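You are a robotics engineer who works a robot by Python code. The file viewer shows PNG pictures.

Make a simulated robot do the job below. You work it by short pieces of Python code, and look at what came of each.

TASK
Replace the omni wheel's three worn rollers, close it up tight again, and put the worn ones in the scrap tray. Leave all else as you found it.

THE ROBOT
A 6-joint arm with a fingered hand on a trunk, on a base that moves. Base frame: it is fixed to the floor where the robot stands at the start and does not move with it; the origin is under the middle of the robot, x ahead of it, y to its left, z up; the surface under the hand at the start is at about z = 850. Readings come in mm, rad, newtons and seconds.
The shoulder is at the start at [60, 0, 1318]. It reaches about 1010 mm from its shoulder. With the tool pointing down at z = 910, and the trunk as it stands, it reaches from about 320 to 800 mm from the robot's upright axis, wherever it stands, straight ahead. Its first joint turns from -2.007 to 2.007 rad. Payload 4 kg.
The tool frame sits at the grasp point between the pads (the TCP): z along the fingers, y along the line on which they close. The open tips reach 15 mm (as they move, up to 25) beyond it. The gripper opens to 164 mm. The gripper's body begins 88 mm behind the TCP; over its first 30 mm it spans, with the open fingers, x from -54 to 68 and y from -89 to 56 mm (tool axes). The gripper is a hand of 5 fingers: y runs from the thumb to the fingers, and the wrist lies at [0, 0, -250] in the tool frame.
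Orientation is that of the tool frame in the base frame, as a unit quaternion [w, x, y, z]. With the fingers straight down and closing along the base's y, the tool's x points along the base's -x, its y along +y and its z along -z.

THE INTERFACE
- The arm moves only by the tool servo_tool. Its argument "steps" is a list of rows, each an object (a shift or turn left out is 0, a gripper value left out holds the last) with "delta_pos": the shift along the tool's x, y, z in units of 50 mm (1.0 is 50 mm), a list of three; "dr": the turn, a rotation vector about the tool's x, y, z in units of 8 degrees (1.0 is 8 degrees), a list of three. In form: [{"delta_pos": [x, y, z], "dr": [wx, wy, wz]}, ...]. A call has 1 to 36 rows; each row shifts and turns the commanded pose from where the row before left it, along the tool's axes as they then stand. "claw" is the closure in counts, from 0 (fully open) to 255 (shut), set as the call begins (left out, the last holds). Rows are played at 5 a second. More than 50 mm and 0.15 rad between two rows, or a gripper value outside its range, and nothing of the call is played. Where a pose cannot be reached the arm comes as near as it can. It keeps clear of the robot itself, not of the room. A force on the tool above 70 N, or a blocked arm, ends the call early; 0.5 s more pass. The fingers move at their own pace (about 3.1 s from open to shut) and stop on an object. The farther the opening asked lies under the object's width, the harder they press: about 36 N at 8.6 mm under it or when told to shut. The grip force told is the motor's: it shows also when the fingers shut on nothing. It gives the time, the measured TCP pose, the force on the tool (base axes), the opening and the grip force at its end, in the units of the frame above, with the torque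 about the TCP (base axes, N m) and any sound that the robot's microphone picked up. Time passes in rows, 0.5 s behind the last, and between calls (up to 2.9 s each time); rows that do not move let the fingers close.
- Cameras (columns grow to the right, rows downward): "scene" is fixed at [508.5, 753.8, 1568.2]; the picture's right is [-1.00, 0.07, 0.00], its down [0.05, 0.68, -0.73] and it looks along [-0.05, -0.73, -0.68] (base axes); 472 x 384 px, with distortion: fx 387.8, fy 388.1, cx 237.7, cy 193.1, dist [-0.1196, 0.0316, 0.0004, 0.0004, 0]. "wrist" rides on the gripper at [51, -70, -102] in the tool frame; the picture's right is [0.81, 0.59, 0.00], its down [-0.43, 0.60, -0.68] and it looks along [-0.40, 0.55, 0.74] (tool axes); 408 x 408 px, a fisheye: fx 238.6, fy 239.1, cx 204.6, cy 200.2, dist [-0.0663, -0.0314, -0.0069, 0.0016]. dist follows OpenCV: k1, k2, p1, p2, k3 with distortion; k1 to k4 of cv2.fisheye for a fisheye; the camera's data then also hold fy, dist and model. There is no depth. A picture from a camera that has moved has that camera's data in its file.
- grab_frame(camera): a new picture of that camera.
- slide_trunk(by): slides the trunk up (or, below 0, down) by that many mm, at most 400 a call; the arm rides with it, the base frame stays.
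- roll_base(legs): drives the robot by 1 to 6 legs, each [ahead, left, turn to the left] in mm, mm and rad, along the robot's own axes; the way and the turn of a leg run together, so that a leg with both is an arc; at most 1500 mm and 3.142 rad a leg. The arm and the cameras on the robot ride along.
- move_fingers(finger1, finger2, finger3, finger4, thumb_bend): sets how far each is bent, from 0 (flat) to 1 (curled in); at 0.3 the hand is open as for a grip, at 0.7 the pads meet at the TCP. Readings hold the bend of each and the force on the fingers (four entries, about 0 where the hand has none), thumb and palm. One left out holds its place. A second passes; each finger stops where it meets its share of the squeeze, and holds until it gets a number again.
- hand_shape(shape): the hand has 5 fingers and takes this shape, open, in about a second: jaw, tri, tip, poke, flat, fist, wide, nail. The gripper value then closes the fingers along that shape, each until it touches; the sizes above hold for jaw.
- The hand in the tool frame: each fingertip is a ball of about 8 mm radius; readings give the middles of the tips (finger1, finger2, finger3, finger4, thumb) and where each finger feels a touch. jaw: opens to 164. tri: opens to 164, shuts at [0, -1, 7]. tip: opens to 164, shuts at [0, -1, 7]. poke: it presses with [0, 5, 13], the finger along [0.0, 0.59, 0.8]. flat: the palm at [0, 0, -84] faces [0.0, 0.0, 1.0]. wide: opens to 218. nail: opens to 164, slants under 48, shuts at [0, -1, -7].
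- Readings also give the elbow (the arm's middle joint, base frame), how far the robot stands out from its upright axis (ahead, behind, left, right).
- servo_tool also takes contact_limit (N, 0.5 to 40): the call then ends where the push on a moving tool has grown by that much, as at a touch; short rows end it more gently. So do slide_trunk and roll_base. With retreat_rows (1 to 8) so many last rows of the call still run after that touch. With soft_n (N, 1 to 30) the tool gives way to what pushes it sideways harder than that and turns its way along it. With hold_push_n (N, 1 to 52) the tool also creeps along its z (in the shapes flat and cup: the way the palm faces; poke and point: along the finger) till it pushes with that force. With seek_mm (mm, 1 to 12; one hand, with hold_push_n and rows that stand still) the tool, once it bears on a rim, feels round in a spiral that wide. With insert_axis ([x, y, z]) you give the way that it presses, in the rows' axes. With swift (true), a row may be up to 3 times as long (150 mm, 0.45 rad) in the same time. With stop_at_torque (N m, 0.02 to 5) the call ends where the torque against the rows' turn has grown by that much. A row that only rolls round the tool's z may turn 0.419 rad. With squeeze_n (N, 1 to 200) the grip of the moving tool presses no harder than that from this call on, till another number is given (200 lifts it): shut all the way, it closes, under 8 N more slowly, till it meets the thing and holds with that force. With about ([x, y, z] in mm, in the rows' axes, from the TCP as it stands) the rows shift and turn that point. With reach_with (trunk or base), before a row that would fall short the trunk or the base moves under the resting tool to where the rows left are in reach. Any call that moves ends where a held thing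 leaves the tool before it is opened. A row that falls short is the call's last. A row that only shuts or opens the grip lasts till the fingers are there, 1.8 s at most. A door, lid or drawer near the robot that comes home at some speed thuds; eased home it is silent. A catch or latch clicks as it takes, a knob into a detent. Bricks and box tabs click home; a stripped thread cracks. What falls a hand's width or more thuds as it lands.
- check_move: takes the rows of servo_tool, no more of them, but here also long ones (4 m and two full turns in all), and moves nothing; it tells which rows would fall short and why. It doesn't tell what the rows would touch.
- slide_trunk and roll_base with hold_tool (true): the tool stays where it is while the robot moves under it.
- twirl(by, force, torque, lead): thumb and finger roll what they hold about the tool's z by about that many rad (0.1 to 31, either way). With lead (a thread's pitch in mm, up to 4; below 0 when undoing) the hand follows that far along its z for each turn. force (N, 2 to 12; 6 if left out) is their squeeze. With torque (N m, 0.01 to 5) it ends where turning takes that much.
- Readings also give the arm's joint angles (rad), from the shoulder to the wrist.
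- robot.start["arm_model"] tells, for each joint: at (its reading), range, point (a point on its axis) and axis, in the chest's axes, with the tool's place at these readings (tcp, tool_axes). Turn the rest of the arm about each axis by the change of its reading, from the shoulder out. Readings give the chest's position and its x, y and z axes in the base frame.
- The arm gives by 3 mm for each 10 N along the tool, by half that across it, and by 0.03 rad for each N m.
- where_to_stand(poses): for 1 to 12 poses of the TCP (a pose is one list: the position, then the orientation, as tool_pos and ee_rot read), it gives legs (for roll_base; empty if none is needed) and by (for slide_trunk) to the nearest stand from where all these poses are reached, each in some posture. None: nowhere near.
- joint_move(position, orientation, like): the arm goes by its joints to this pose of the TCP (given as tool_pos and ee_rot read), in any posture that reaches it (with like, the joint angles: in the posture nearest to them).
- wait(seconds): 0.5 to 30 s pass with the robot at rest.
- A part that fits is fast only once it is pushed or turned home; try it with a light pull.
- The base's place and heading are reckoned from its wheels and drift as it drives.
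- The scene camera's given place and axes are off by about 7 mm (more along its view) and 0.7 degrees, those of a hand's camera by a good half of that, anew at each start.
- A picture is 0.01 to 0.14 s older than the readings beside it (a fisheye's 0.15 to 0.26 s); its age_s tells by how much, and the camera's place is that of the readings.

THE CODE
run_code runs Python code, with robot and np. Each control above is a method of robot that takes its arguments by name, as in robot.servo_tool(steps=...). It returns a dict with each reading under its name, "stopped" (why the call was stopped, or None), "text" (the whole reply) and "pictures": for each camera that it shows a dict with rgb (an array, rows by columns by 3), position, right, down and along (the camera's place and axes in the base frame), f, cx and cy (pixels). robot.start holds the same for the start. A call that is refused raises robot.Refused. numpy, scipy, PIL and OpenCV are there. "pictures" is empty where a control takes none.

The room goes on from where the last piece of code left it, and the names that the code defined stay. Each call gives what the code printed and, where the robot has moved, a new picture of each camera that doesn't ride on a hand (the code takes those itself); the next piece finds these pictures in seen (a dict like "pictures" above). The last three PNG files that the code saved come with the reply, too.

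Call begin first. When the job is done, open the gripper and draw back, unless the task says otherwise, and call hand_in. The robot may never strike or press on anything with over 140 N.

Request:
begin()

```text
The code runs in /workdir/runs/start0.
time: 0.0
tool_pos: [607.7, -188.1, 1144.0]
ee_rot: [0.0, -0.001, 1.0, 0.0]
contact_force: [-0.3, -0.6, 0.7]
moment: [-0.01, 0.02, 0.0]
gripper_width: 163.9
grip_force: 0.0
shape: jaw
bend: [0.3, 0.3, 0.3, 0.3, 0.3]
finger forces: [0.0, 0.1, 0.0, 0.0, 0.0, 0.1]
fingertips: [[84.6, -28.5, 7.3], [53.2, 72.9, 7.4], [-52.8, 72.5, 7.2], [-85.6, -27.7, 6.5], [-0.2, -89.7, 6.8]]
joint angles: [0.333, 0.569, 0.0, 1.609, 0.0, 0.962, -1.904]
elbow: [272.3, -72.5, 1595.0]
trunk travel left (down, up): [-846.0, 144.0]
robot x, y, heading: [1.9, -1.4, -0.002]
stands out: [704.0, 308.0, 308.0, 308.0]
chest position: [1.7, 0.4, 1317.7]
chest axes: [[1.0, 0.0, -0.0017], [0.0, 1.0, -0.0001], [0.0017, 0.0001, 1.0]]
at 0 s; pictures: scene
```

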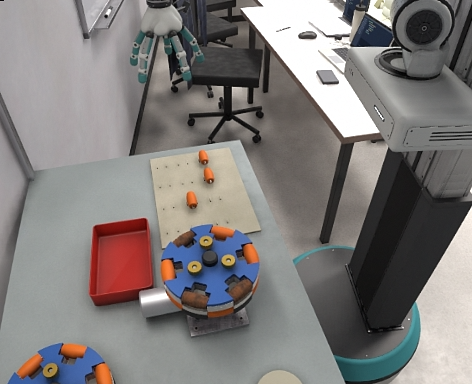

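```python
import numpy as np, cv2
from PIL import Image
print(robot.start.keys())
print(robot.start['arm_model'])
s=robot.grab_frame(camera='scene')
print(s.keys())
p=s['pictures']['scene']
print({k:v for k,v in p.items() if k!='rgb'})
Image.fromarray(p['rgb']).resize((472*3,384*3),Image.LANCZOS).save('scene.png')
s=robot.grab_frame(camera='wrist')
p=s['pictures']['wrist']
print({k:v for k,v in p.items() if k!='rgb'})
Image.fromarray(p['rgb']).resize((408*3,408*3),Image.LANCZOS).save('wrist.png')
print(s['text'])
```

```text
dict_keys(['stopped', 'text', 'time', 'tool_pos', 'ee_rot', 'contact_force', 'moment', 'gripper_width', 'grip_force', 'shape', 'bend', 'finger forces', 'fingertips', 'joint angles', 'elbow', 'trunk travel left (down, up)', 'robot x, y, heading', 'stands out', 'chest position', 'chest axes', 'pictures', 'arm_model'])
{'at': [0.33406, 0.5695, 0.0, 1.60972, 0.00017, 0.96185, -1.90503], 'range': [[-1.95477, 1.95477], [-0.31416, 2.70526], [0.0, 0.0], [0.03491, 2.56563], [-2.86234, 2.86234], [-1.41372, 1.41372], [-3.00197, 3.00197]], 'point': [[58.0, -0.2, -99.6], [57.8, -0.2, 0.4], [111.6, -18.9, 89.6], [268.0, -73.3, 276.9], [389.4, -115.4, 235.1], [602.8, -189.4, 78.4], [602.9, -189.4, 8.4]], 'axis': [[0.0017, 0.0001, -1.0], [0.3279, 0.9447, 0.0007], [0.0, 0.0, 0.0], [0.3279, 0.9447, 0.0007], [0.7762, -0.269, -0.5702], [0.328, 0.9447, 0.0009], [0.0023, 0.0001, -1.0]], 'slides': [False, False, False, False, False, False, False], 'tcp': [603.4, -189.4, -171.6], 'tool_axes': [[-1.0, -0.0001, -0.0023], [-0.0001, 1.0, 0.0001], [0.0023, 0.0001, -1.0]]}
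dict_keys(['stopped', 'text', 'taken', 'pictures'])
{'position': array([ 508.5,  753.8, 1568.2]), 'right': array([-0.9973,  0.0739,  0.    ]), 'down': array([ 0.0506,  0.6829, -0.7288]), 'along': array([-0.0539, -0.7268, -0.6847]), 'f': 387.8, 'cx': 237.7, 'cy': 193.1, 'fy': 388.1, 'dist': array([-0.1196,  0.0316,  0.0004,  0.0004,  0.    ]), 'model': 'radial', 'age_s': 0.027}
{'position': array([ 555.1, -258.9, 1244.2]), 'right': array([-0.8091,  0.5875,  0.0016]), 'down': array([0.4328, 0.5943, 0.6779]), 'along': array([ 0.3973,  0.5492, -0.7352]), 'f': 238.6, 'cx': 204.6, 'cy': 200.2, 'fy': 239.1, 'dist': array([-0.0663, -0.0314, -0.0069,  0.0016]), 'model': 'fisheye', 'age_s': 0.204}
taken
at 0 s; pictures: scene.png, wrist.png
```

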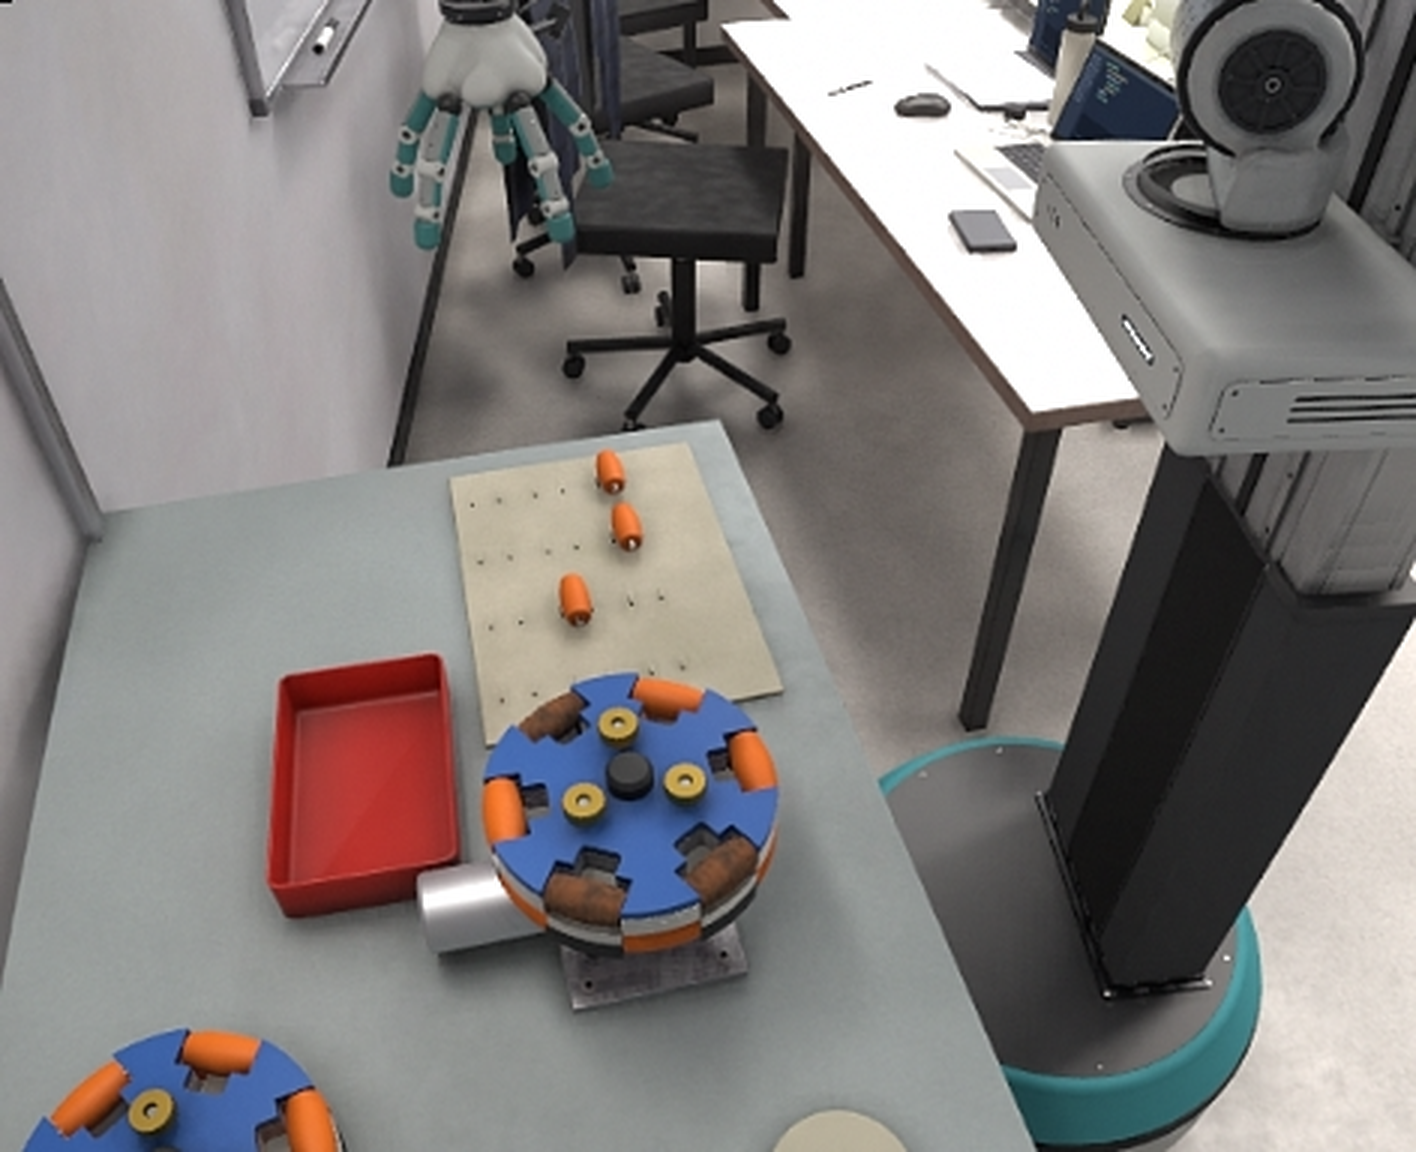

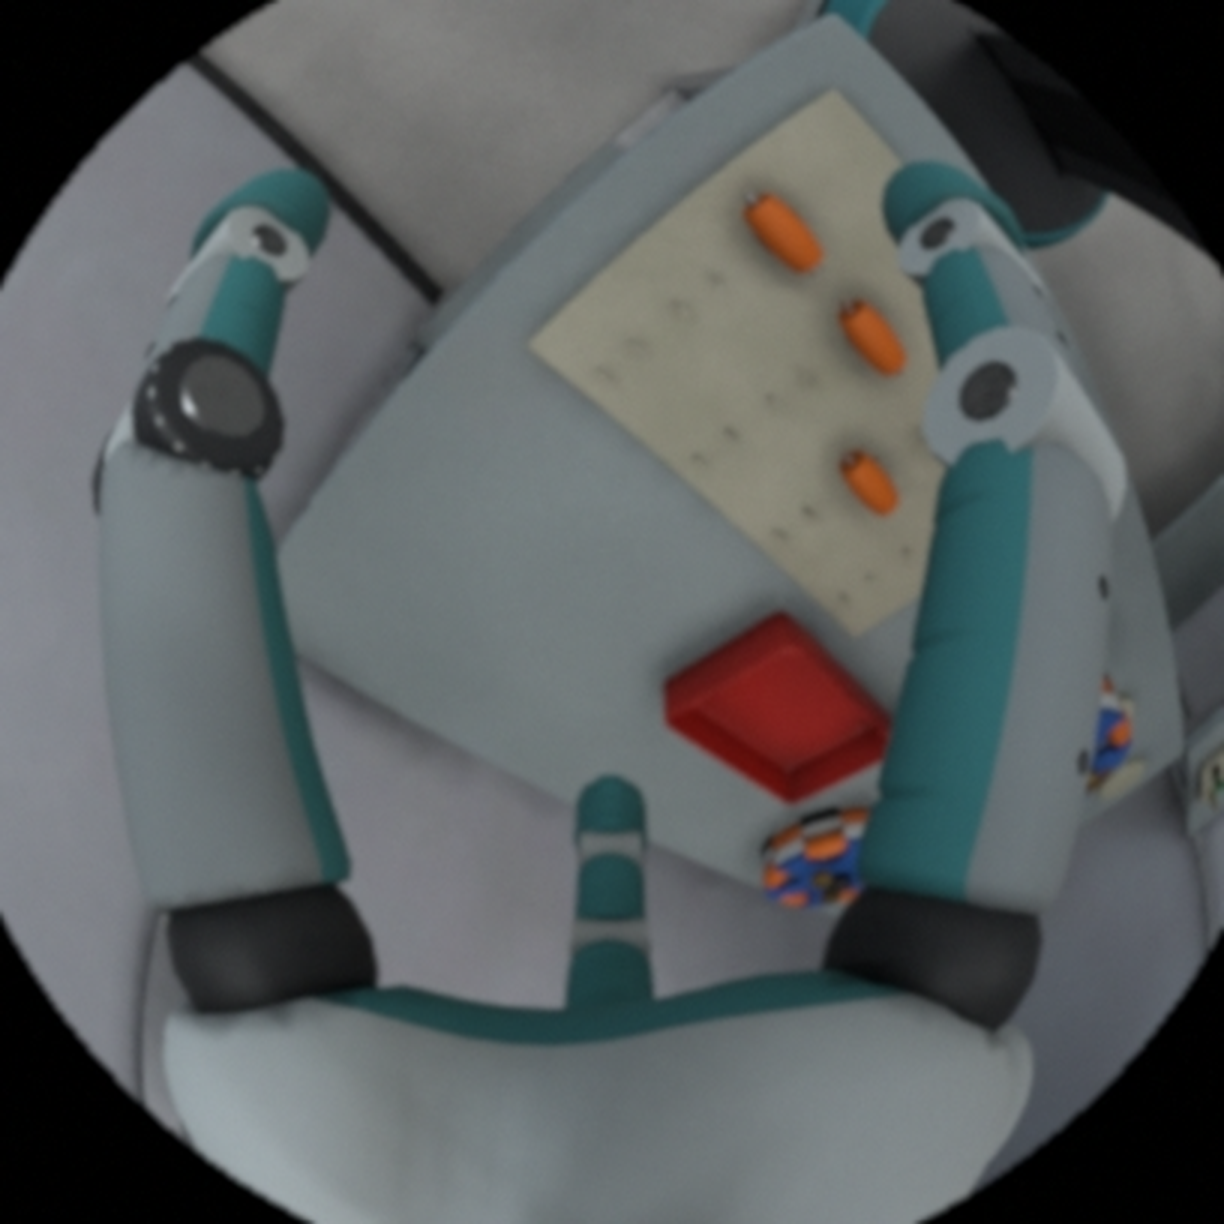

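```python
from scipy.spatial.transform import Rotation as Rot
import pickle, time
def q2R(q): return Rot.from_quat([q[1],q[2],q[3],q[0]]).as_matrix()
def R2q(R):
    q=Rot.from_matrix(R).as_quat(); return [q[3],q[0],q[1],q[2]]
def camR(p): return np.array([p['right'],p['down'],p['along']])
def ray(p,u,v):
    K=np.array([[p['f'],0,p['cx']],[0,p['fy'],p['cy']],[0,0,1]])
    pt=np.array([[[u,v]]],float)
    if p['model']=='fisheye': x=cv2.fisheye.undistortPoints(pt,K,np.array(p['dist'],float))[0,0]
    else: x=cv2.undistortPoints(pt,K,np.array(p['dist'],float))[0,0]
    d=camR(p).T@np.array([x[0],x[1],1.]); return d/np.linalg.norm(d)
def onz(p,u,v,z):
    d=ray(p,u,v); o=np.array(p['position']); return o+d*(z-o[2])/d[2]
def proj(p,X):
    X=np.atleast_2d(np.array(X,float)); c=(X-p['position'])@camR(p).T
    if p['model']=='fisheye':
        r=np.hypot(c[:,0],c[:,1]); th=np.arctan2(r,c[:,2]); k=p['dist']
        td=th*(1+k[0]*th**2+k[1]*th**4+k[2]*th**6+k[3]*th**8); s=td/np.maximum(r,1e-9)
        return np.c_[p['cx']+p['f']*c[:,0]*s,p['cy']+p['fy']*c[:,1]*s]
    x=c[:,0]/c[:,2]; y=c[:,1]/c[:,2]; k=p['dist']; r2=x*x+y*y; s=1+k[0]*r2+k[1]*r2**2+k[4]*r2**3
    xd=x*s+2*k[2]*x*y+k[3]*(r2+2*x*x); yd=y*s+k[2]*(r2+2*y*y)+2*k[3]*x*y
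    return np.c_[p['cx']+p['f']*xd,p['cy']+p['fy']*yd]
def tri(obs):
    A=np.zeros((3,3));b=np.zeros(3)
    for p,u,v in obs:
        d=ray(p,u,v);M=np.eye(3)-np.outer(d,d);A+=M;b+=M@p['position']
    X=np.linalg.solve(A,b)
    return X,[np.round(proj(p,X)[0]-[u,v],1) for p,u,v in obs]
def grab(c='wrist'): return robot.grab_frame(camera=c)['pictures'][c]
def show(p,name,box=None,k=3):
    im=Image.fromarray(p['rgb'])
    if box: im=im.crop(box)
    im.resize((im.width*k,im.height*k),Image.BICUBIC).save(name)
S0=grab('scene'); W0=grab('wrist')
def up(u,v,k=3): return ((u+.5)/k-.5,(v+.5)/k-.5)
for n,a,b in [('r1',(610,472),(783,233)),('r2',(627,526),(872,337)),('r3',(575,599),(869,483)),('corner',(451,479),(530,345)),('c2',(686,445),(832,90)),('tc',(720,421),(835,17))]:
    print(n,tri([(S0,*up(*a)),(W0,*up(*b))]))
for n,a,z in [('knob',(629,768),980),('nut',(618,722),970),('nut',(685,779),970),('nut',(584,801),970),('base',(575,1008),855),('base',(747,972),855),('tray',(280,678),890),('tray',(442,655),890),('tray',(457,858),890),('tray',(270,888),890),('disc',(840,1152),850),('ref',(160,1152),900)]:
    print(n,onz(S0,*up(*a),z))
show(S0,'s.png',(140,205,290,345),8)
```

```text
r1 (array([ 535.97052317, -143.29595313,  874.82409965]), [array([ 2.5, -0.3]), array([-3.6,  2.2])])
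r2 (array([521.60440146, -62.12166232, 874.39716388]), [array([ 2.4, -0.4]), array([-3.1,  1.8])])
r3 (array([567.94399729,  31.0588125 , 873.57090224]), [array([ 2.6, -0.1]), array([-2.8,  1.7])])
corner (array([ 693.48739184, -161.64364993,  858.21743543]), [array([2.6, 0.6]), array([-3.6,  2.7])])
c2 (array([ 459.55741538, -202.38171399,  860.81086705]), [array([ 2.2, -0.8]), array([-3.2,  1.7])])
tc (array([ 422.81309746, -245.72452346,  858.09396852]), [array([ 1.7, -0.8]), array([-2.5,  1.1])])
knob [528.66709736 298.15768846 980.        ]
nut [535.46545084 251.49577045 970.        ]
nut [493.57856284 301.75458424 970.        ]
nut [557.83929166 314.43775703 970.        ]
base [572.91409497 395.76304779 855.        ]
base [458.67942418 377.8564246  855.        ]
tray [807.49486325 121.29660942 890.        ]
tray [679.33122258 104.96217363 890.        ]
tray [651.56568922 298.03466774 890.        ]
tray [778.01045617 315.19750165 890.        ]
disc [413.45917126 499.32679599 850.        ]
ref [806.90011372 496.17447366 900.        ]
at 0 s; pictures: s.png
```

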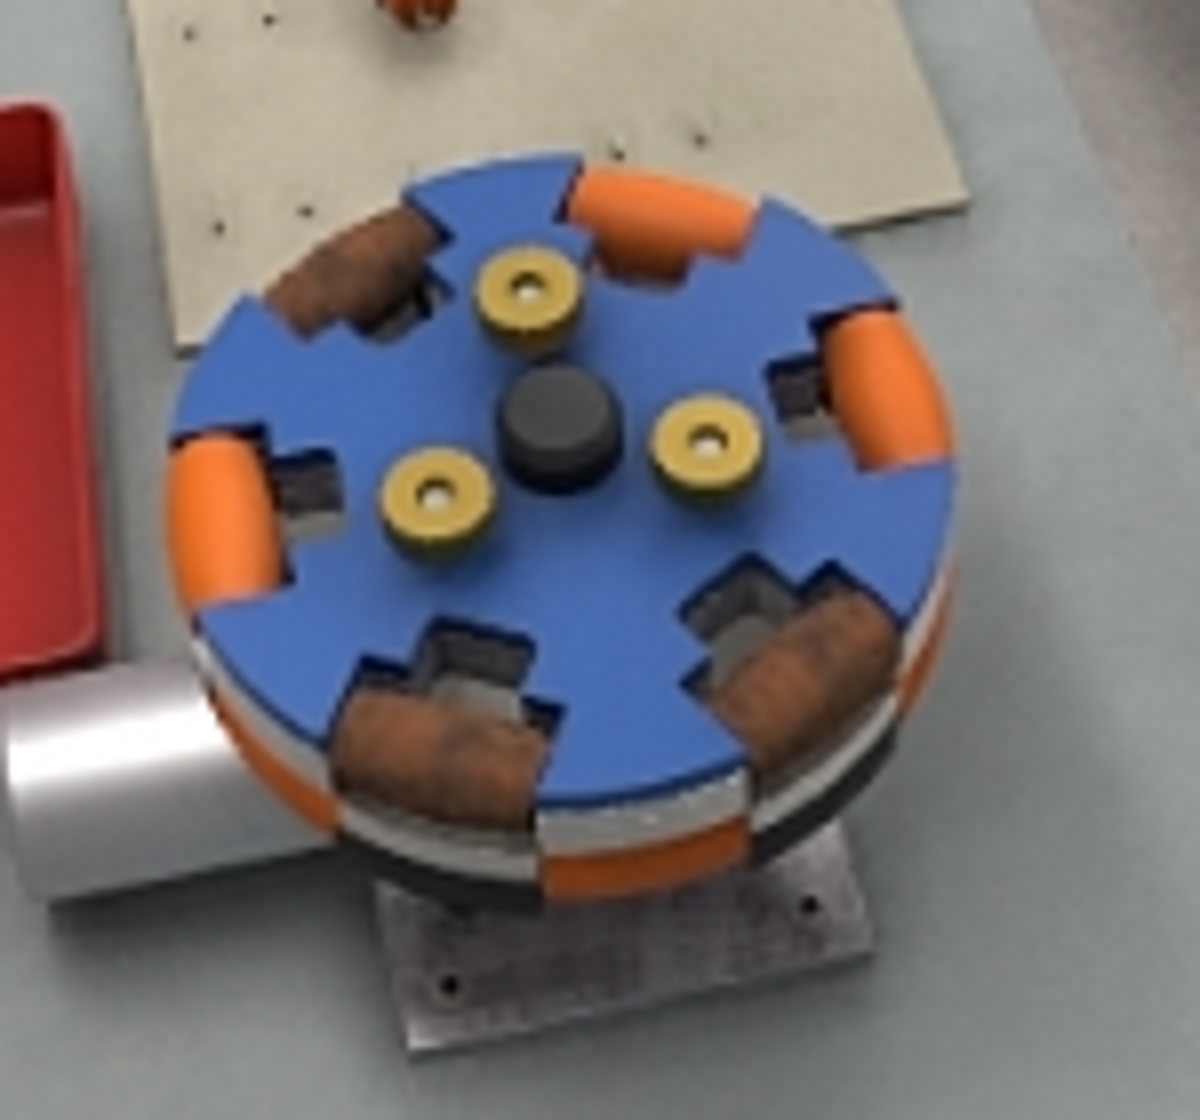

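```python
LAST=[robot.start]
def rd():
    return LAST[0]
def brief(r,tag=''):
    R=q2R(r['ee_rot'])
    yaw=np.degrees(np.arctan2(-R[0,1],R[1,1]))
    print(tag,'t',r['time'],'pos',np.round(r['tool_pos'],1),'yaw %.1f'%yaw,'zax',np.round(R[:,2],3),'F',np.round(r['contact_force'],1),'M',np.round(r['moment'],2),'w',r['gripper_width'],'g',r['grip_force'],'ff',r['finger forces'],'stop',r['stopped'], ('sound '+str(r['sound'])) if 'sound' in r else '')
def do(fn,**k):
    r=getattr(robot,fn)(**k); LAST[0]=r; return r
def Rdown(yaw):  # yaw about base z, deg; 0: tool y = +y
    return Rot.from_euler('z',yaw,degrees=True).as_matrix()@np.diag([-1.,1,-1])
def pose():
    r=rd(); return np.array(r['tool_pos'],float),q2R(r['ee_rot'])
def rows_to(p0,R0,p1,R1,step=30,astep=0.12,nmin=1):
    rv=Rot.from_matrix(R0.T@R1).as_rotvec()
    n=int(max(nmin,np.ceil(np.linalg.norm(p1-p0)/step),np.ceil(np.linalg.norm(rv)/astep)))
    rows=[];R=R0.copy()
    for i in range(n):
        d=R.T@((p1-p0)/n)
        rows.append({'delta_pos':list(map(float,d/50)),'dr':list(map(float,np.degrees(rv/n)/8))})
        R=R@Rot.from_rotvec(rv/n).as_matrix()
    return rows
STILL={'delta_pos':[0,0,0],'dr':[0,0,0]}
def goto(p,R=None,step=30,astep=0.12,still=0,quiet=False,**k):
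    p0,R0=pose()
    if R is None: R=R0
    if np.isscalar(R): R=Rdown(R)
    rows=rows_to(p0,R0,np.array(p,float),R,step,astep)+[STILL]*still
    while rows:
        r=do('servo_tool',steps=rows[:36],**k); rows=rows[36:]
        if r['stopped']: break
    if not quiet: brief(r)
    return r
r=goto([560,200,1160],0)
print(r['text'])
W1=grab(); show(W1,'w.png')
```

```text
t 4.0 pos [ 558.6  199.2 1160.6] yaw 0.1 zax [ 0.    -0.002 -1.   ] F [ 0.6 -0.6  0.5] M [0.04 0.   0.02] w 163.9 g 0.1 ff [0.1, 0.0, 0.0, 0.0, 0.1, 0.0] stop None 
time: 4.0
tool_pos: [558.6, 199.2, 1160.6]
ee_rot: [0.0, -0.001, 1.0, -0.001]
contact_force: [0.6, -0.6, 0.5]
moment: [0.04, 0.0, 0.02]
gripper_width: 163.9
grip_force: 0.1
shape: jaw
bend: [0.3, 0.3, 0.3, 0.3, 0.3]
finger forces: [0.1, 0.0, 0.0, 0.0, 0.1, 0.0]
fingertips: [[84.6, -28.5, 7.3], [53.2, 72.9, 7.4], [-52.8, 72.5, 7.2], [-85.6, -27.7, 6.5], [-0.2, -89.7, 6.8]]
joint angles: [-0.379, 0.442, 0.0, 1.765, 0.0, 0.935, -1.192]
elbow: [233.4, 66.5, 1619.7]
joints allow a turn about the tool's z of: [4.189, -1.745]
trunk travel left (down, up): [-846.0, 144.0]
robot x, y, heading: [1.9, -1.4, -0.002]
stands out: [655.0, 308.0, 308.0, 308.0]
chest position: [1.9, 1.2, 1318.8]
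chest axes: [[1.0, 0.0, -0.0014], [0.0, 1.0, -0.0015], [0.0014, 0.0015, 1.0]]
at 4 s; pictures: scene, w.png
```

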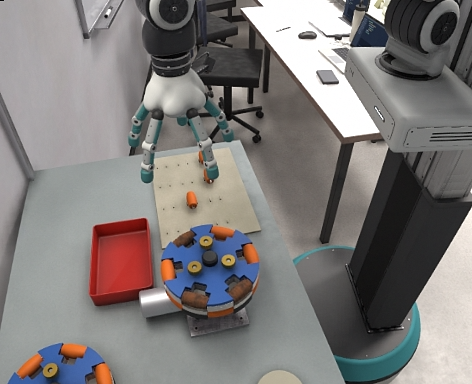

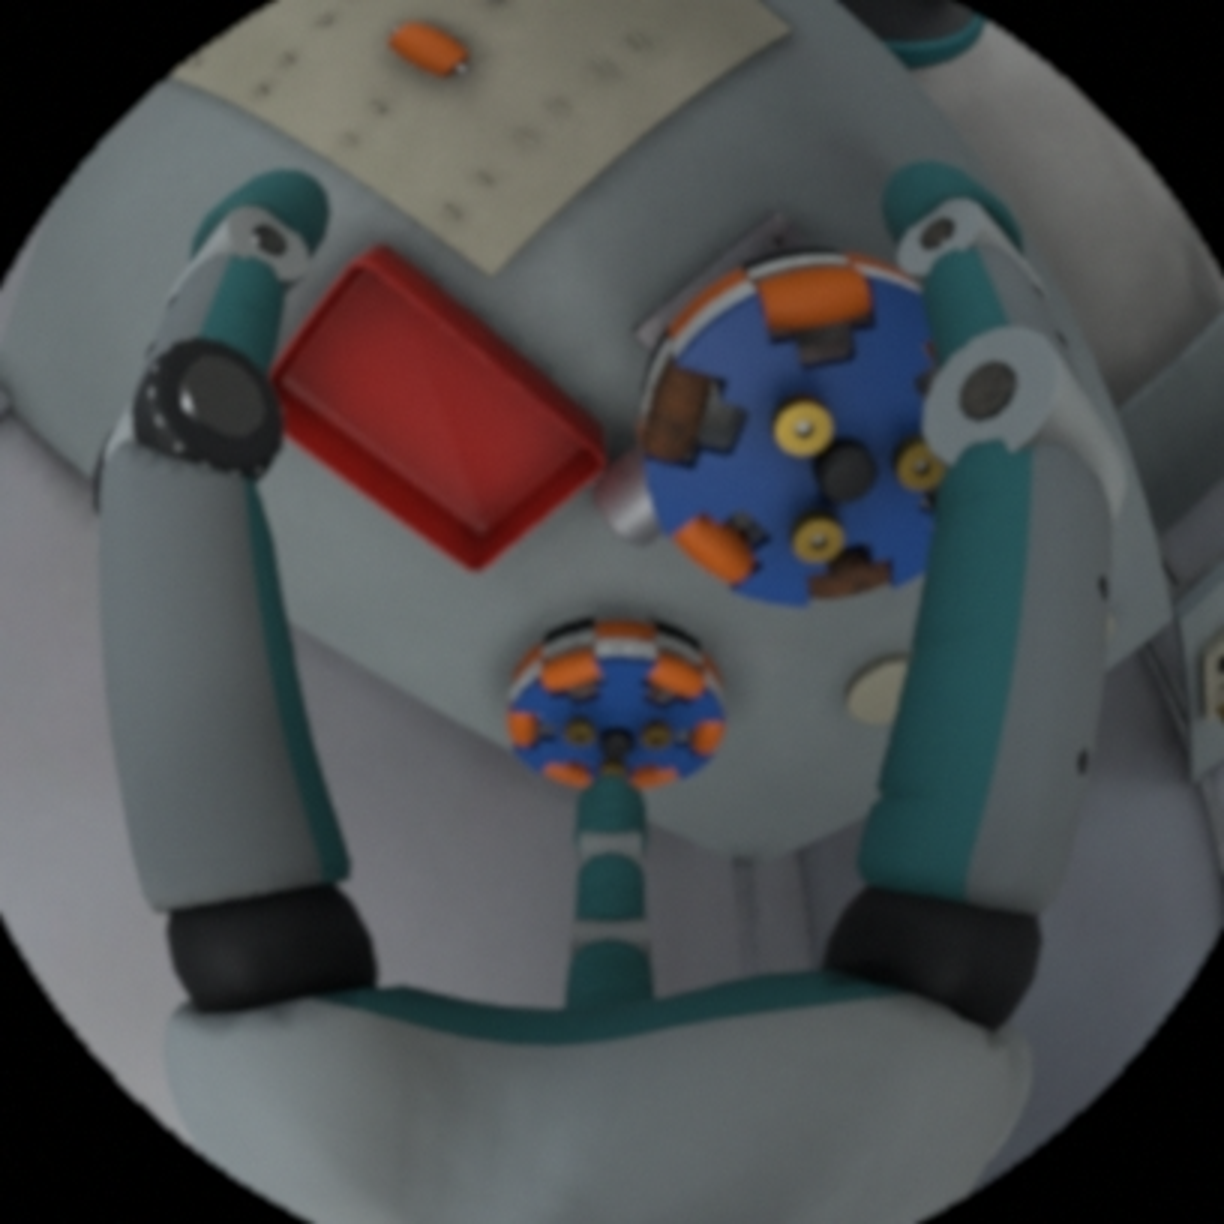

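```python
print(tri([(S0,*up(629,768)),(W1,*up(848,473))]))
print(tri([(S0,*up(618,722)),(W1,*up(804,427))]))
print(tri([(S0,*up(584,801)),(W1,*up(818,541))]))
VIEWS=[]
def snap(name=None,k=3,box=None):
    r=do('wait',seconds=0.5)
    p=grab(); p['tp']=np.array(r['tool_pos']); p['tq']=np.array(r['ee_rot']); VIEWS.append(p)
    if name: show(p,name,box,k)
    return p
snap()
goto([430,420,1160],0); snap('w1.png')
goto([490,250,1100],0); snap('w2.png')
```

```text
(array([ 522.34937672,  317.6638745 , 1004.95758114]), [array([ 3. , -0.1]), array([-3.5,  1.9])])
(array([ 528.45423478,  283.92544155, 1008.24097388]), [array([ 2.8, -0. ]), array([-3.6,  2. ])])
(array([ 549.97762487,  342.39867557, 1007.24942596]), [array([2.7, 0.1]), array([-2.9,  1.7])])
 t 7.0 pos [ 429.1  419.9 1158.7] yaw 0.1 zax [ 0.    -0.002 -1.   ] F [-0.5 -0.1  0.1] M [ 0.01 -0.03  0.  ] w 163.9 g 0.1 ff [0.1, 0.1, 0.0, 0.0, 0.0, 0.1] stop None 
 t 9.4 pos [ 491.7  250.4 1100. ] yaw -0.3 zax [-0.006  0.004 -1.   ] F [ 0.6  0.5 -0.7] M [ 0.03 -0.01 -0.02] w 163.9 g 0.1 ff [0.0, 0.0, 0.0, 0.1, 0.1, 0.0] stop None
at 10 s; pictures: scene, w1.png, w2.png
```

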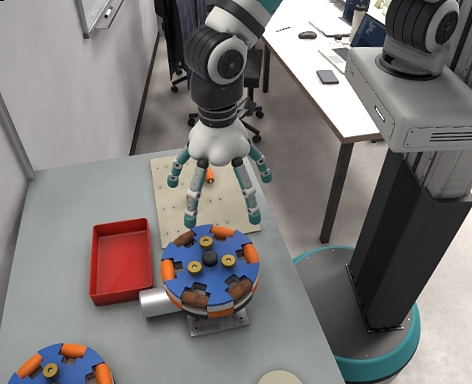

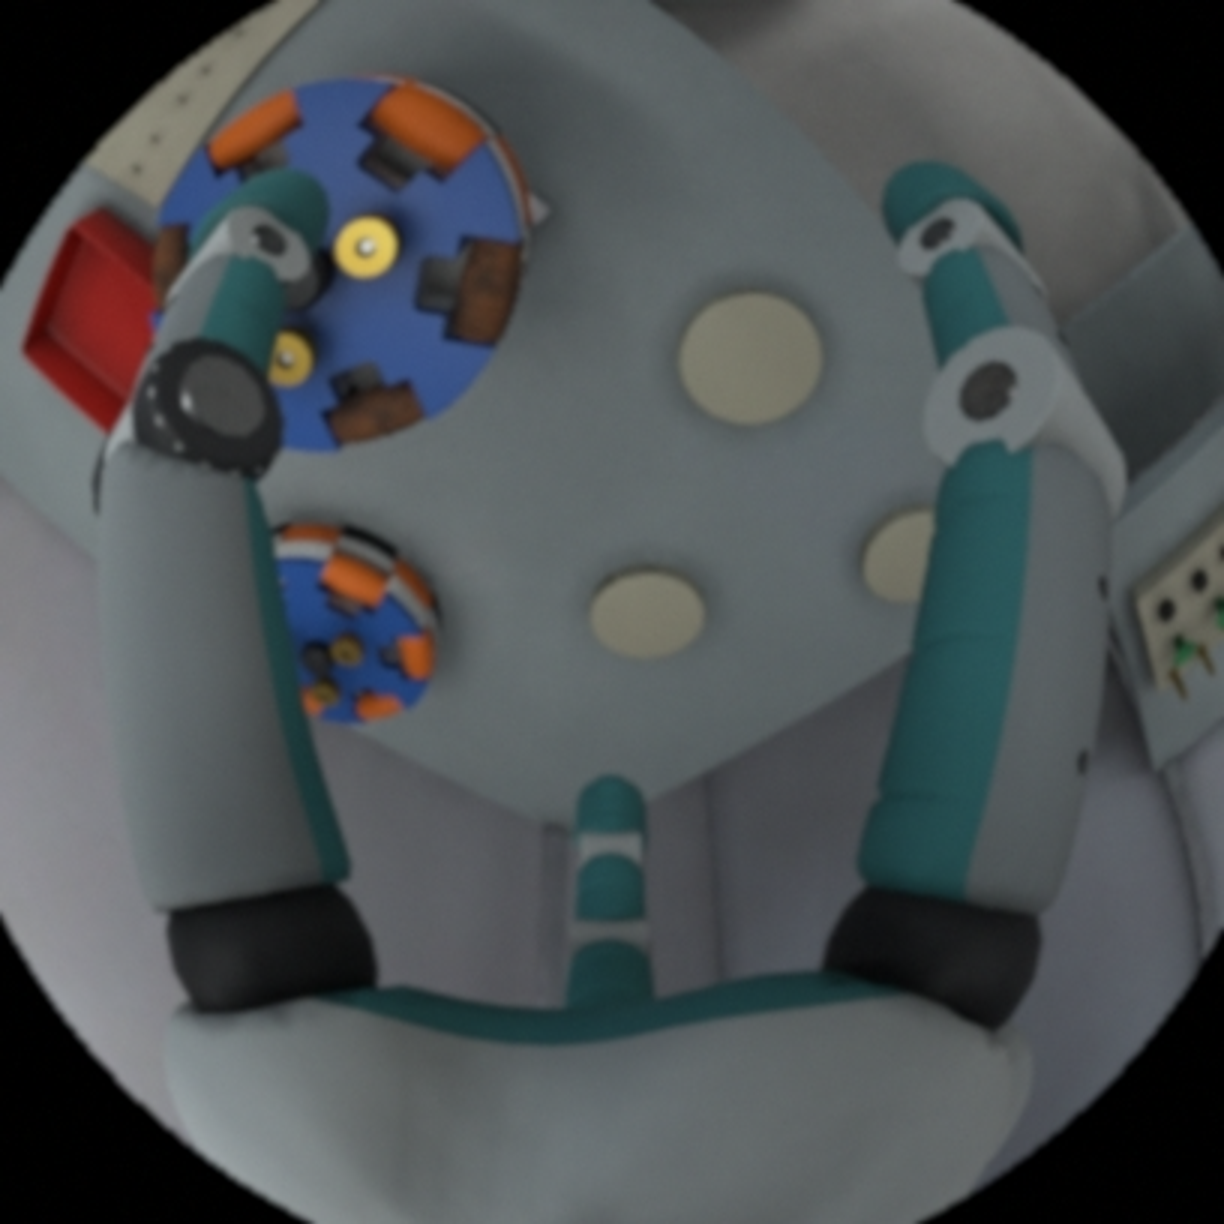

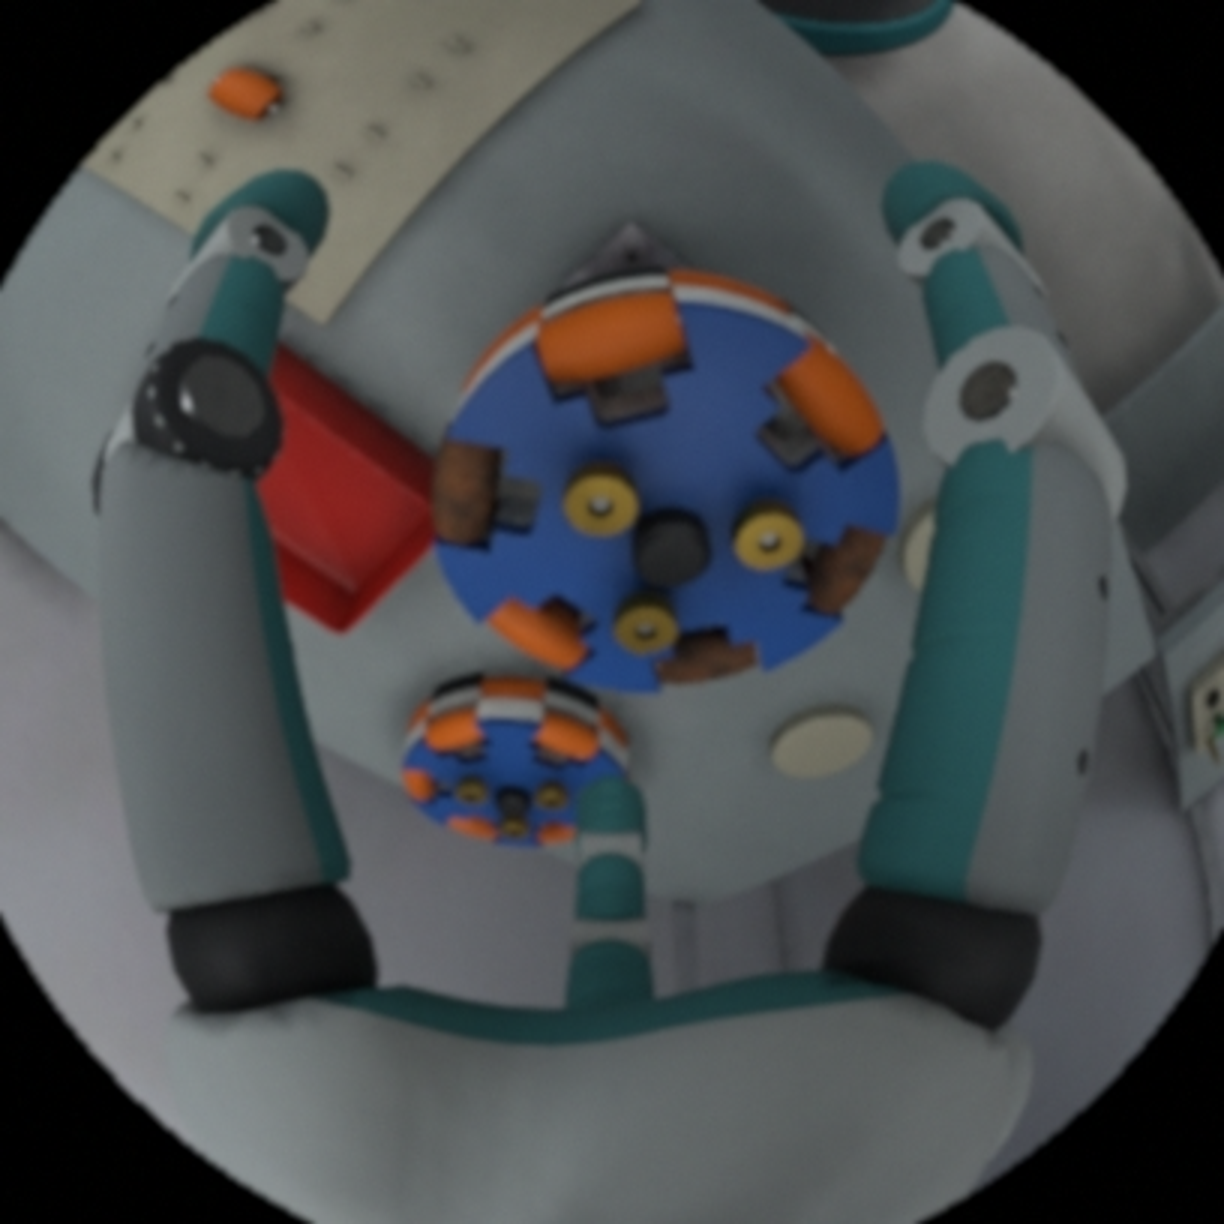

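```python
CMD=[None,None]
def sync():
    CMD[0],CMD[1]=pose()
sync()
def go(p=None,R=None,step=30,astep=0.12,still=0,quiet=False,nmin=1,**k):
    p0,R0=CMD
    if p is None: p=p0
    if R is None: R=R0
    if np.isscalar(R): R=Rdown(R)
    p=np.array(p,float)
    rows=rows_to(p0,R0,p,R,step,astep,nmin)+[STILL]*still
    while rows:
        r=do('servo_tool',steps=rows[:36],**k); rows=rows[36:]
        if r['stopped']: break
    if r['stopped']: sync()
    else: CMD[0],CMD[1]=p,R
    if not quiet: brief(r,'cmd %s'%np.round(p,1))
    return r
ims=[]
C=np.array([525,315,0.])
for yaw,off,z in [(0,(0,0),1075),(45,(-15,-15),1060),(0,(-15,-20),1050),(-60,(-15,-20),1060),(-120,(-15,-20),1060),(-180,(-15,-20),1060),(-150,(-40,-50),1090),(-90,(0,0),1090),(-30,(-30,-50),1060)]:
    o=Rot.from_euler('z',yaw,degrees=True).apply([off[0],off[1],0])
    go(C+o+[0,0,z],yaw); ims.append(snap()['rgb'])
Image.fromarray(np.vstack([np.hstack(ims[i*3:i*3+3]) for i in range(3)])).save('m.png')
```

```text
cmd [ 525.  315. 1075.] t 10.9 pos [ 524.7  313.2 1074.8] yaw -0.0 zax [ 0.002 -0.002 -1.   ] F [-0.1  0.2  0.6] M [ 0.    0.   -0.01] w 163.9 g 0.0 ff [0.0, 0.0, 0.1, 0.0, 0.1, 0.0] stop None 
cmd [ 525.   293.8 1060. ] t 13.1 pos [ 524.8  293.  1060.8] yaw 45.4 zax [ 0.003 -0.003 -1.   ] F [-0.4 -0.3  0. ] M [0.03 0.01 0.  ] w 163.9 g 0.1 ff [0.0, 0.0, 0.0, 0.0, 0.0, 0.0] stop None 
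cmd [ 510.  295. 1050.] t 15.4 pos [ 510.   293.2 1051.3] yaw -0.1 zax [ 0.006 -0.    -1.   ] F [0.7 0.5 0.4] M [ 0.   -0.02 -0.02] w 163.9 g 0.0 ff [0.0, 0.0, 0.1, 0.0, 0.0, 0.0] stop None 
cmd [ 500.2  318.  1060. ] t 18.2 pos [ 499.5  316.7 1061.6] yaw -60.0 zax [ 0.003  0.001 -1.   ] F [0.8 0.8 0.2] M [ 0.   -0.01  0.  ] w 163.9 g 0.1 ff [0.1, 0.0, 0.1, 0.0, 0.0, 0.1] stop None 
cmd [ 515.2  338.  1060. ] t 20.8 pos [ 514.3  335.9 1061.9] yaw -120.1 zax [ 0.001 -0.002 -1.   ] F [-0.5  0.5  0.3] M [-0.03  0.01 -0.01] w 163.9 g 0.0 ff [0.0, 0.1, 0.1, 0.1, 0.0, 0.0] stop None 
cmd [ 540.  335. 1060.] t 23.5 pos [ 539.5  333.8 1062.1] yaw 179.9 zax [ 0.006 -0.004 -1.   ] F [-0.6  0.   0.3] M [ 0.01  0.   -0.03] w 163.9 g 0.1 ff [0.1, 0.1, 0.0, 0.0, 0.0, 0.0] stop None 
cmd [ 534.6  378.3 1090. ] t 25.5 pos [ 533.4  378.5 1093.3] yaw -149.9 zax [ 0.004  0.001 -1.   ] F [-0.3  0.8 -0.2] M [0.03 0.01 0.01] w 163.9 g 0.0 ff [0.1, 0.0, 0.1, 0.1, 0.0, 0.1] stop None 
cmd [ 525.  315. 1090.] t 28.1 pos [ 523.6  312.9 1091.8] yaw -89.7 zax [ 0.007  0.001 -1.   ] F [-0.6 -0.3  0.2] M [-0.02 -0.01  0.02] w 163.9 g 0.1 ff [0.0, 0.0, 0.0, 0.1, 0.0, 0.1] stop None 
cmd [ 474.   286.7 1060. ] t 30.7 pos [ 473.8  285.4 1060.3] yaw -29.8 zax [ 0.007  0.004 -1.   ] F [-0.2 -0.2  0.4] M [ 0.   -0.03  0.  ] w 163.9 g 0.1 ff [0.1, 0.0, 0.0, 0.0, 0.0, 0.0] stop None
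at 31 s; pictures: scene, m.png
```

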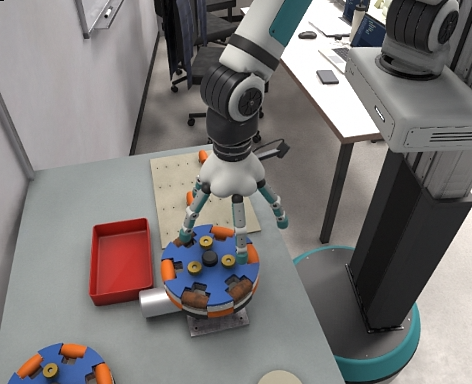

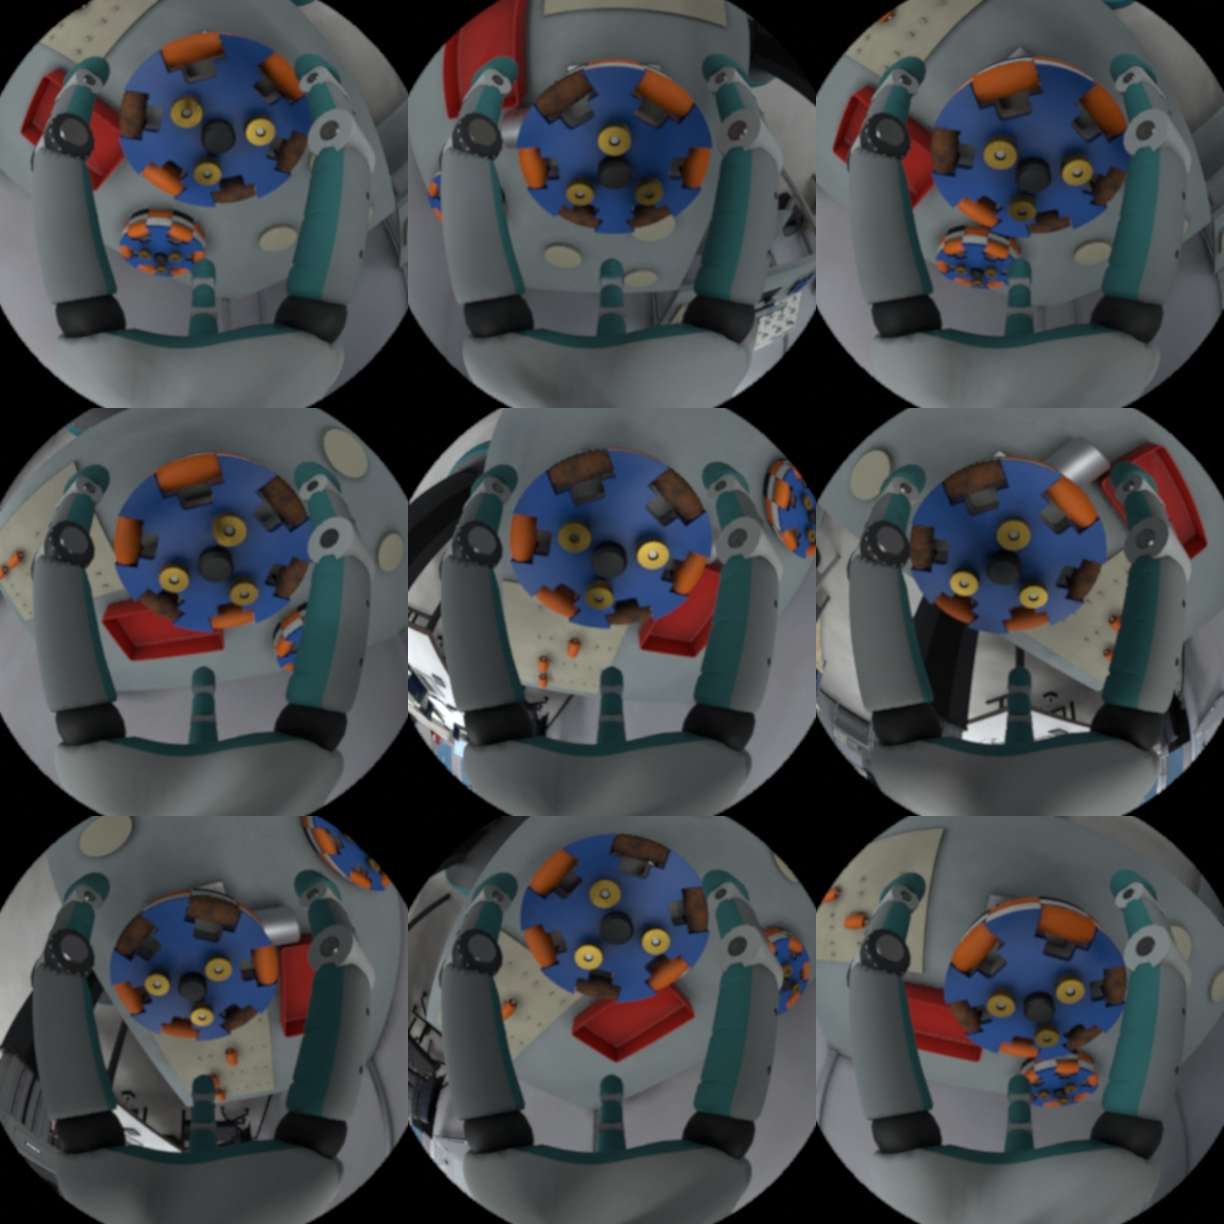

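```python
from scipy import ndimage as ndi
from scipy.optimize import least_squares
def yellow_blobs(p):
    a=p['rgb'].astype(float)
    y=(a[...,0]+a[...,1])/2-a[...,2]
    m=(y>28)&(a[...,1]>0.68*a[...,0])&(a[...,1]<1.02*a[...,0])&(a[...,2]<0.62*a[...,0])
    m=ndi.binary_opening(ndi.binary_fill_holes(m),iterations=2)
    lab,n=ndi.label(m);out=[]
    for i in range(1,n+1):
        mm=lab==i
        if mm.sum()<150: continue
        v,u=ndi.center_of_mass(mm); out.append((u,v,mm.sum()))
    return out
N0=np.array([[530,283,1005],[492,326,1005],[550,340,1005.]])
obs=[]
for i,p in enumerate(VIEWS):
    bl=yellow_blobs(p)
    for u,v,a in bl:
        X=onz(p,u,v,1005); d=np.linalg.norm(N0-X,axis=1); j=d.argmin()
        if d[j]<20 and not (i==1 and j!=1): obs.append((i,j,u,v))
        print(i,j,round(u,1),round(v,1),a,np.round(X,1))
for j in range(3):
    X,res=tri([(VIEWS[i],u,v) for i,jj,u,v in obs if jj==j]); print(X,np.array(res).T)
for p in VIEWS:
    R=q2R(p['tq']); print(np.round(R.T@(p['position']-p['tp']),2),np.round(R.T@p['along'],4),np.round(R.T@p['right'],4))
```

```text
0 0 267.0 142.5 264 [ 524.4  285.9 1005. ]
0 2 272.1 179.5 167 [ 545.3  342.9 1005. ]
1 1 121.9 81.8 333 [ 483.3  338.8 1005. ]
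1 2 96.7 118.7 180 [ 541.8  350.1 1005. ]
2 0 200.0 167.0 369 [ 522.3  287.7 1005. ]
2 1 256.0 179.0 318 [ 483.7  334.8 1005. ]
2 2 214.9 208.8 214 [ 543.8  344.7 1005. ]
3 0 186.3 112.4 692 [ 524.1  288.  1005. ]
3 1 259.6 131.0 619 [ 485.9  334.5 1005. ]
3 2 207.2 172.5 456 [ 544.9  344.2 1005. ]
4 0 205.9 140.1 751 [ 524.   289.3 1005. ]
4 2 171.6 193.6 446 [ 545.2  346.1 1005. ]
4 1 240.8 193.6 375 [ 485.   336.1 1005. ]
5 0 184.0 153.7 735 [ 522.7  287.4 1005. ]
5 1 260.8 171.2 606 [ 484.2  334.1 1005. ]
5 2 206.4 210.0 343 [ 543.2  343.8 1005. ]
6 1 229.3 122.3 777 [ 484.7  334.9 1005. ]
6 0 173.5 170.6 589 [ 523.3  287.6 1005. ]
6 2 243.2 185.0 477 [ 544.3  344.4 1005. ]
7 1 166.2 128.9 644 [ 482.4  336.7 1005. ]
7 2 244.2 145.8 690 [ 541.6  347.1 1005. ]
7 0 191.2 188.5 427 [ 520.8  291.1 1005. ]
8 2 197.5 126.5 745 [ 543.   348.2 1005. ]
8 1 147.7 175.2 534 [ 482.5  338.  1005. ]
8 0 216.9 188.1 502 [ 521.4  291.4 1005. ]
9 2 217.6 152.5 455 [ 542.1  348.4 1005. ]
9 1 156.7 167.9 397 [ 482.  338. 1005.]
9 0 201.2 199.7 319 [ 520.5  291.7 1005. ]
10 1 196.7 77.3 640 [ 482.3  335.2 1005. ]
10 2 247.1 124.4 551 [ 542.3  345.5 1005. ]
10 0 180.3 140.1 538 [ 521.   288.1 1005. ]
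11 1 253.6 174.0 519 [ 483.1  335.1 1005. ]
11 0 184.5 188.5 466 [ 521.7  288.2 1005. ]
11 2 230.2 221.2 279 [ 542.9  344.7 1005. ]
[ 522.7150861   288.58798596 1003.37319314] [[ 1.8  0.2  2.   1.8  1.1  1.3  1.   2.9  2.3  1.7  0.2]
 [ 0.3 -0.1 -1.2 -1.6 -0.  -1.8  1.5  0.2  0.9  0.2 -0.3]]
[ 483.67573722  336.28228145 1003.8112363 ] [[-1.2  0.5  3.   1.3  1.5  1.7  1.7  2.6  2.2  2.1  0.6]
 [-1.4  0.2 -0.3 -0.6  0.7 -2.1  0.3 -0.3  0.5  0.2  0.2]]
[ 544.16231982  345.83399342 1003.11365172] [[ 1.3  0.2  1.7  1.4  0.5  1.4  1.7  3.2  2.3  1.1  0.3]
 [ 0.2 -0.4 -0.4 -1.4  0.3 -1.6  1.3  0.4  1.1  0.5 -0.3]]
[  51.94  -71.2  -101.76] [-0.3969  0.5477  0.7366] [ 0.8084  0.5886 -0.002 ]
[  52.84  -70.1  -102.06] [-0.3981  0.5465  0.7369] [ 0.8073  0.5901 -0.0014]
[  53.05  -70.22 -102.02] [-0.3987  0.5473  0.7357] [0.8091 0.5876 0.0014]
[  51.39  -71.   -101.61] [-0.3985  0.5478  0.7356] [ 8.083e-01  5.888e-01 -7.000e-04]
[  51.84  -70.66 -101.76] [-0.3959  0.5476  0.7371] [ 0.8083  0.5888 -0.0032]
[  52.9   -70.   -101.06] [-0.3984  0.548   0.7355] [ 8.087e-01  5.882e-01 -1.000e-04]
[  49.58  -69.41 -101.36] [-0.3969  0.5478  0.7364] [ 0.809   0.5878 -0.0011]
[  51.4   -71.82 -100.78] [-0.3986  0.5476  0.7355] [ 8.085e-01  5.885e-01 -1.000e-04]
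[  50.75  -70.8  -102.04] [-0.3992  0.5465  0.7361] [8.079e-01 5.892e-01 7.000e-04]
[  49.36  -69.48 -100.32] [-0.3977  0.5482  0.7357] [0.81   0.5865 0.0009]
[  50.91  -71.99 -102.92] [-0.3943  0.5462  0.7391] [ 0.8097  0.5867 -0.0017]
[  52.85  -71.03 -102.94] [-0.3997  0.548   0.7348] [0.8095 0.5871 0.0025]
at 31 s; pictures: none, as the robot has not moved
```

```python
def corr(p,x):
    q=dict(p); Rc=camR(p).T  # columns cam axes
    Rn=Rc@Rot.from_rotvec(x[:3]).as_matrix()
    q['position']=np.array(p['position'])+Rc@x[3:6]
    q['right'],q['down'],q['along']=Rn.T
    return q
def fromtool(p):
    R=q2R(p['tq']); q=dict(p)
    q['position']=p['tp']+R@CT; q['right'],q['down'],q['along']=(R@CR).T
    return q
CT=np.mean([q2R(p['tq']).T@(p['position']-p['tp']) for p in VIEWS],0)
CR=Rot.from_matrix([q2R(p['tq']).T@camR(p).T for p in VIEWS]).mean().as_matrix()
print(CT,CR.T)
for name,VV in [('cam',VIEWS),('tool',[fromtool(p) for p in VIEWS])]:
    def f(x):
        P=x[6:].reshape(3,3); r=[]
        for i,j,u,v in obs:
            if i<2: continue
            r+=list(proj(corr(VV[i],x[:6]),P[j])[0]-[u,v])
        return np.r_[np.array(r)/0.5,x[:3]/0.007,x[3:6]/3]
    s=least_squares(f,np.r_[np.zeros(6),N0.ravel()])
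    print(name,np.round(s.x[:6],4),np.round(s.x[6:].reshape(3,3),1),np.sqrt(np.mean(s.fun[:-6]**2))*.5)
    print(np.round(s.fun[:-6]*.5,1).reshape(-1,6))
    if name=='cam': XC=s.x[:6]
```

```text
[  51.56787608  -70.64228899 -101.71748436] [[ 8.08741840e-01  5.88163645e-01 -4.02915675e-04]
 [-4.33269828e-01  5.95294854e-01 -6.76684042e-01]
 [-3.97761099e-01  5.47437268e-01  7.36273417e-01]]
cam [-0.0034 -0.0025  0.0117  1.8083 -1.5633 -0.3718] [[ 522.2  289.3 1002. ]
 [ 483.6  337.3 1002.4]
 [ 544.4  346.8 1001.9]] 0.5961624518831918
[[-0.5  0.2 -0.6  0.1 -0.4 -0.2]
 [ 0.4 -0.   0.9  0.2  0.4  0.5]
 [-0.2 -0.2 -0.2 -0.2 -0.7 -0.2]
 [ 0.   1.  -0.2  1.  -0.4  1. ]
 [ 0.1 -2.   0.3 -1.8  0.6 -1.8]
 [-0.3  0.3  0.   0.5 -0.7  0.9]
 [-0.   0.1  0.3 -0.2  0.3 -0.2]
 [ 0.5  0.3  0.6  0.3  0.8  0.3]
 [-0.   0.3 -0.4  0.1  0.  -0. ]
 [-0.5  0.1 -0.3 -0.1 -0.1 -0.4]]
tool [-6.1000e-03  2.3000e-03  1.5000e-03  9.3000e-01 -2.3742e+00 -2.3767e+00] [[ 523.2  288.9 1000.7]
 [ 483.4  337.1 1001. ]
 [ 545.1  347.5 1000.6]] 0.5367366152168835
[[-0.3 -0.1 -0.1 -0.2 -0.1 -0.3]
 [-0.1  0.6  0.5  0.7 -0.2  1. ]
 [ 0.  -1.1 -0.2 -1.2 -0.3 -1. ]
 [ 1.4  0.5  0.9  0.4  0.6  0.4]
 [-0.9  0.8  0.1  0.3 -0.3  0.2]
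 [-0.4 -1.  -0.1 -0.7 -0.7 -0.3]
 [-0.3 -0.1 -0.  -0.4  0.1 -0.3]
 [ 0.   1.   0.5  0.9  0.5  0.6]
 [-0.2 -0.3  0.  -0.2 -0.  -0.2]
 [-0.1  0.  -0.5  0.2  0.1  0. ]]
at 31 s; pictures: none, as the robot has not moved
```

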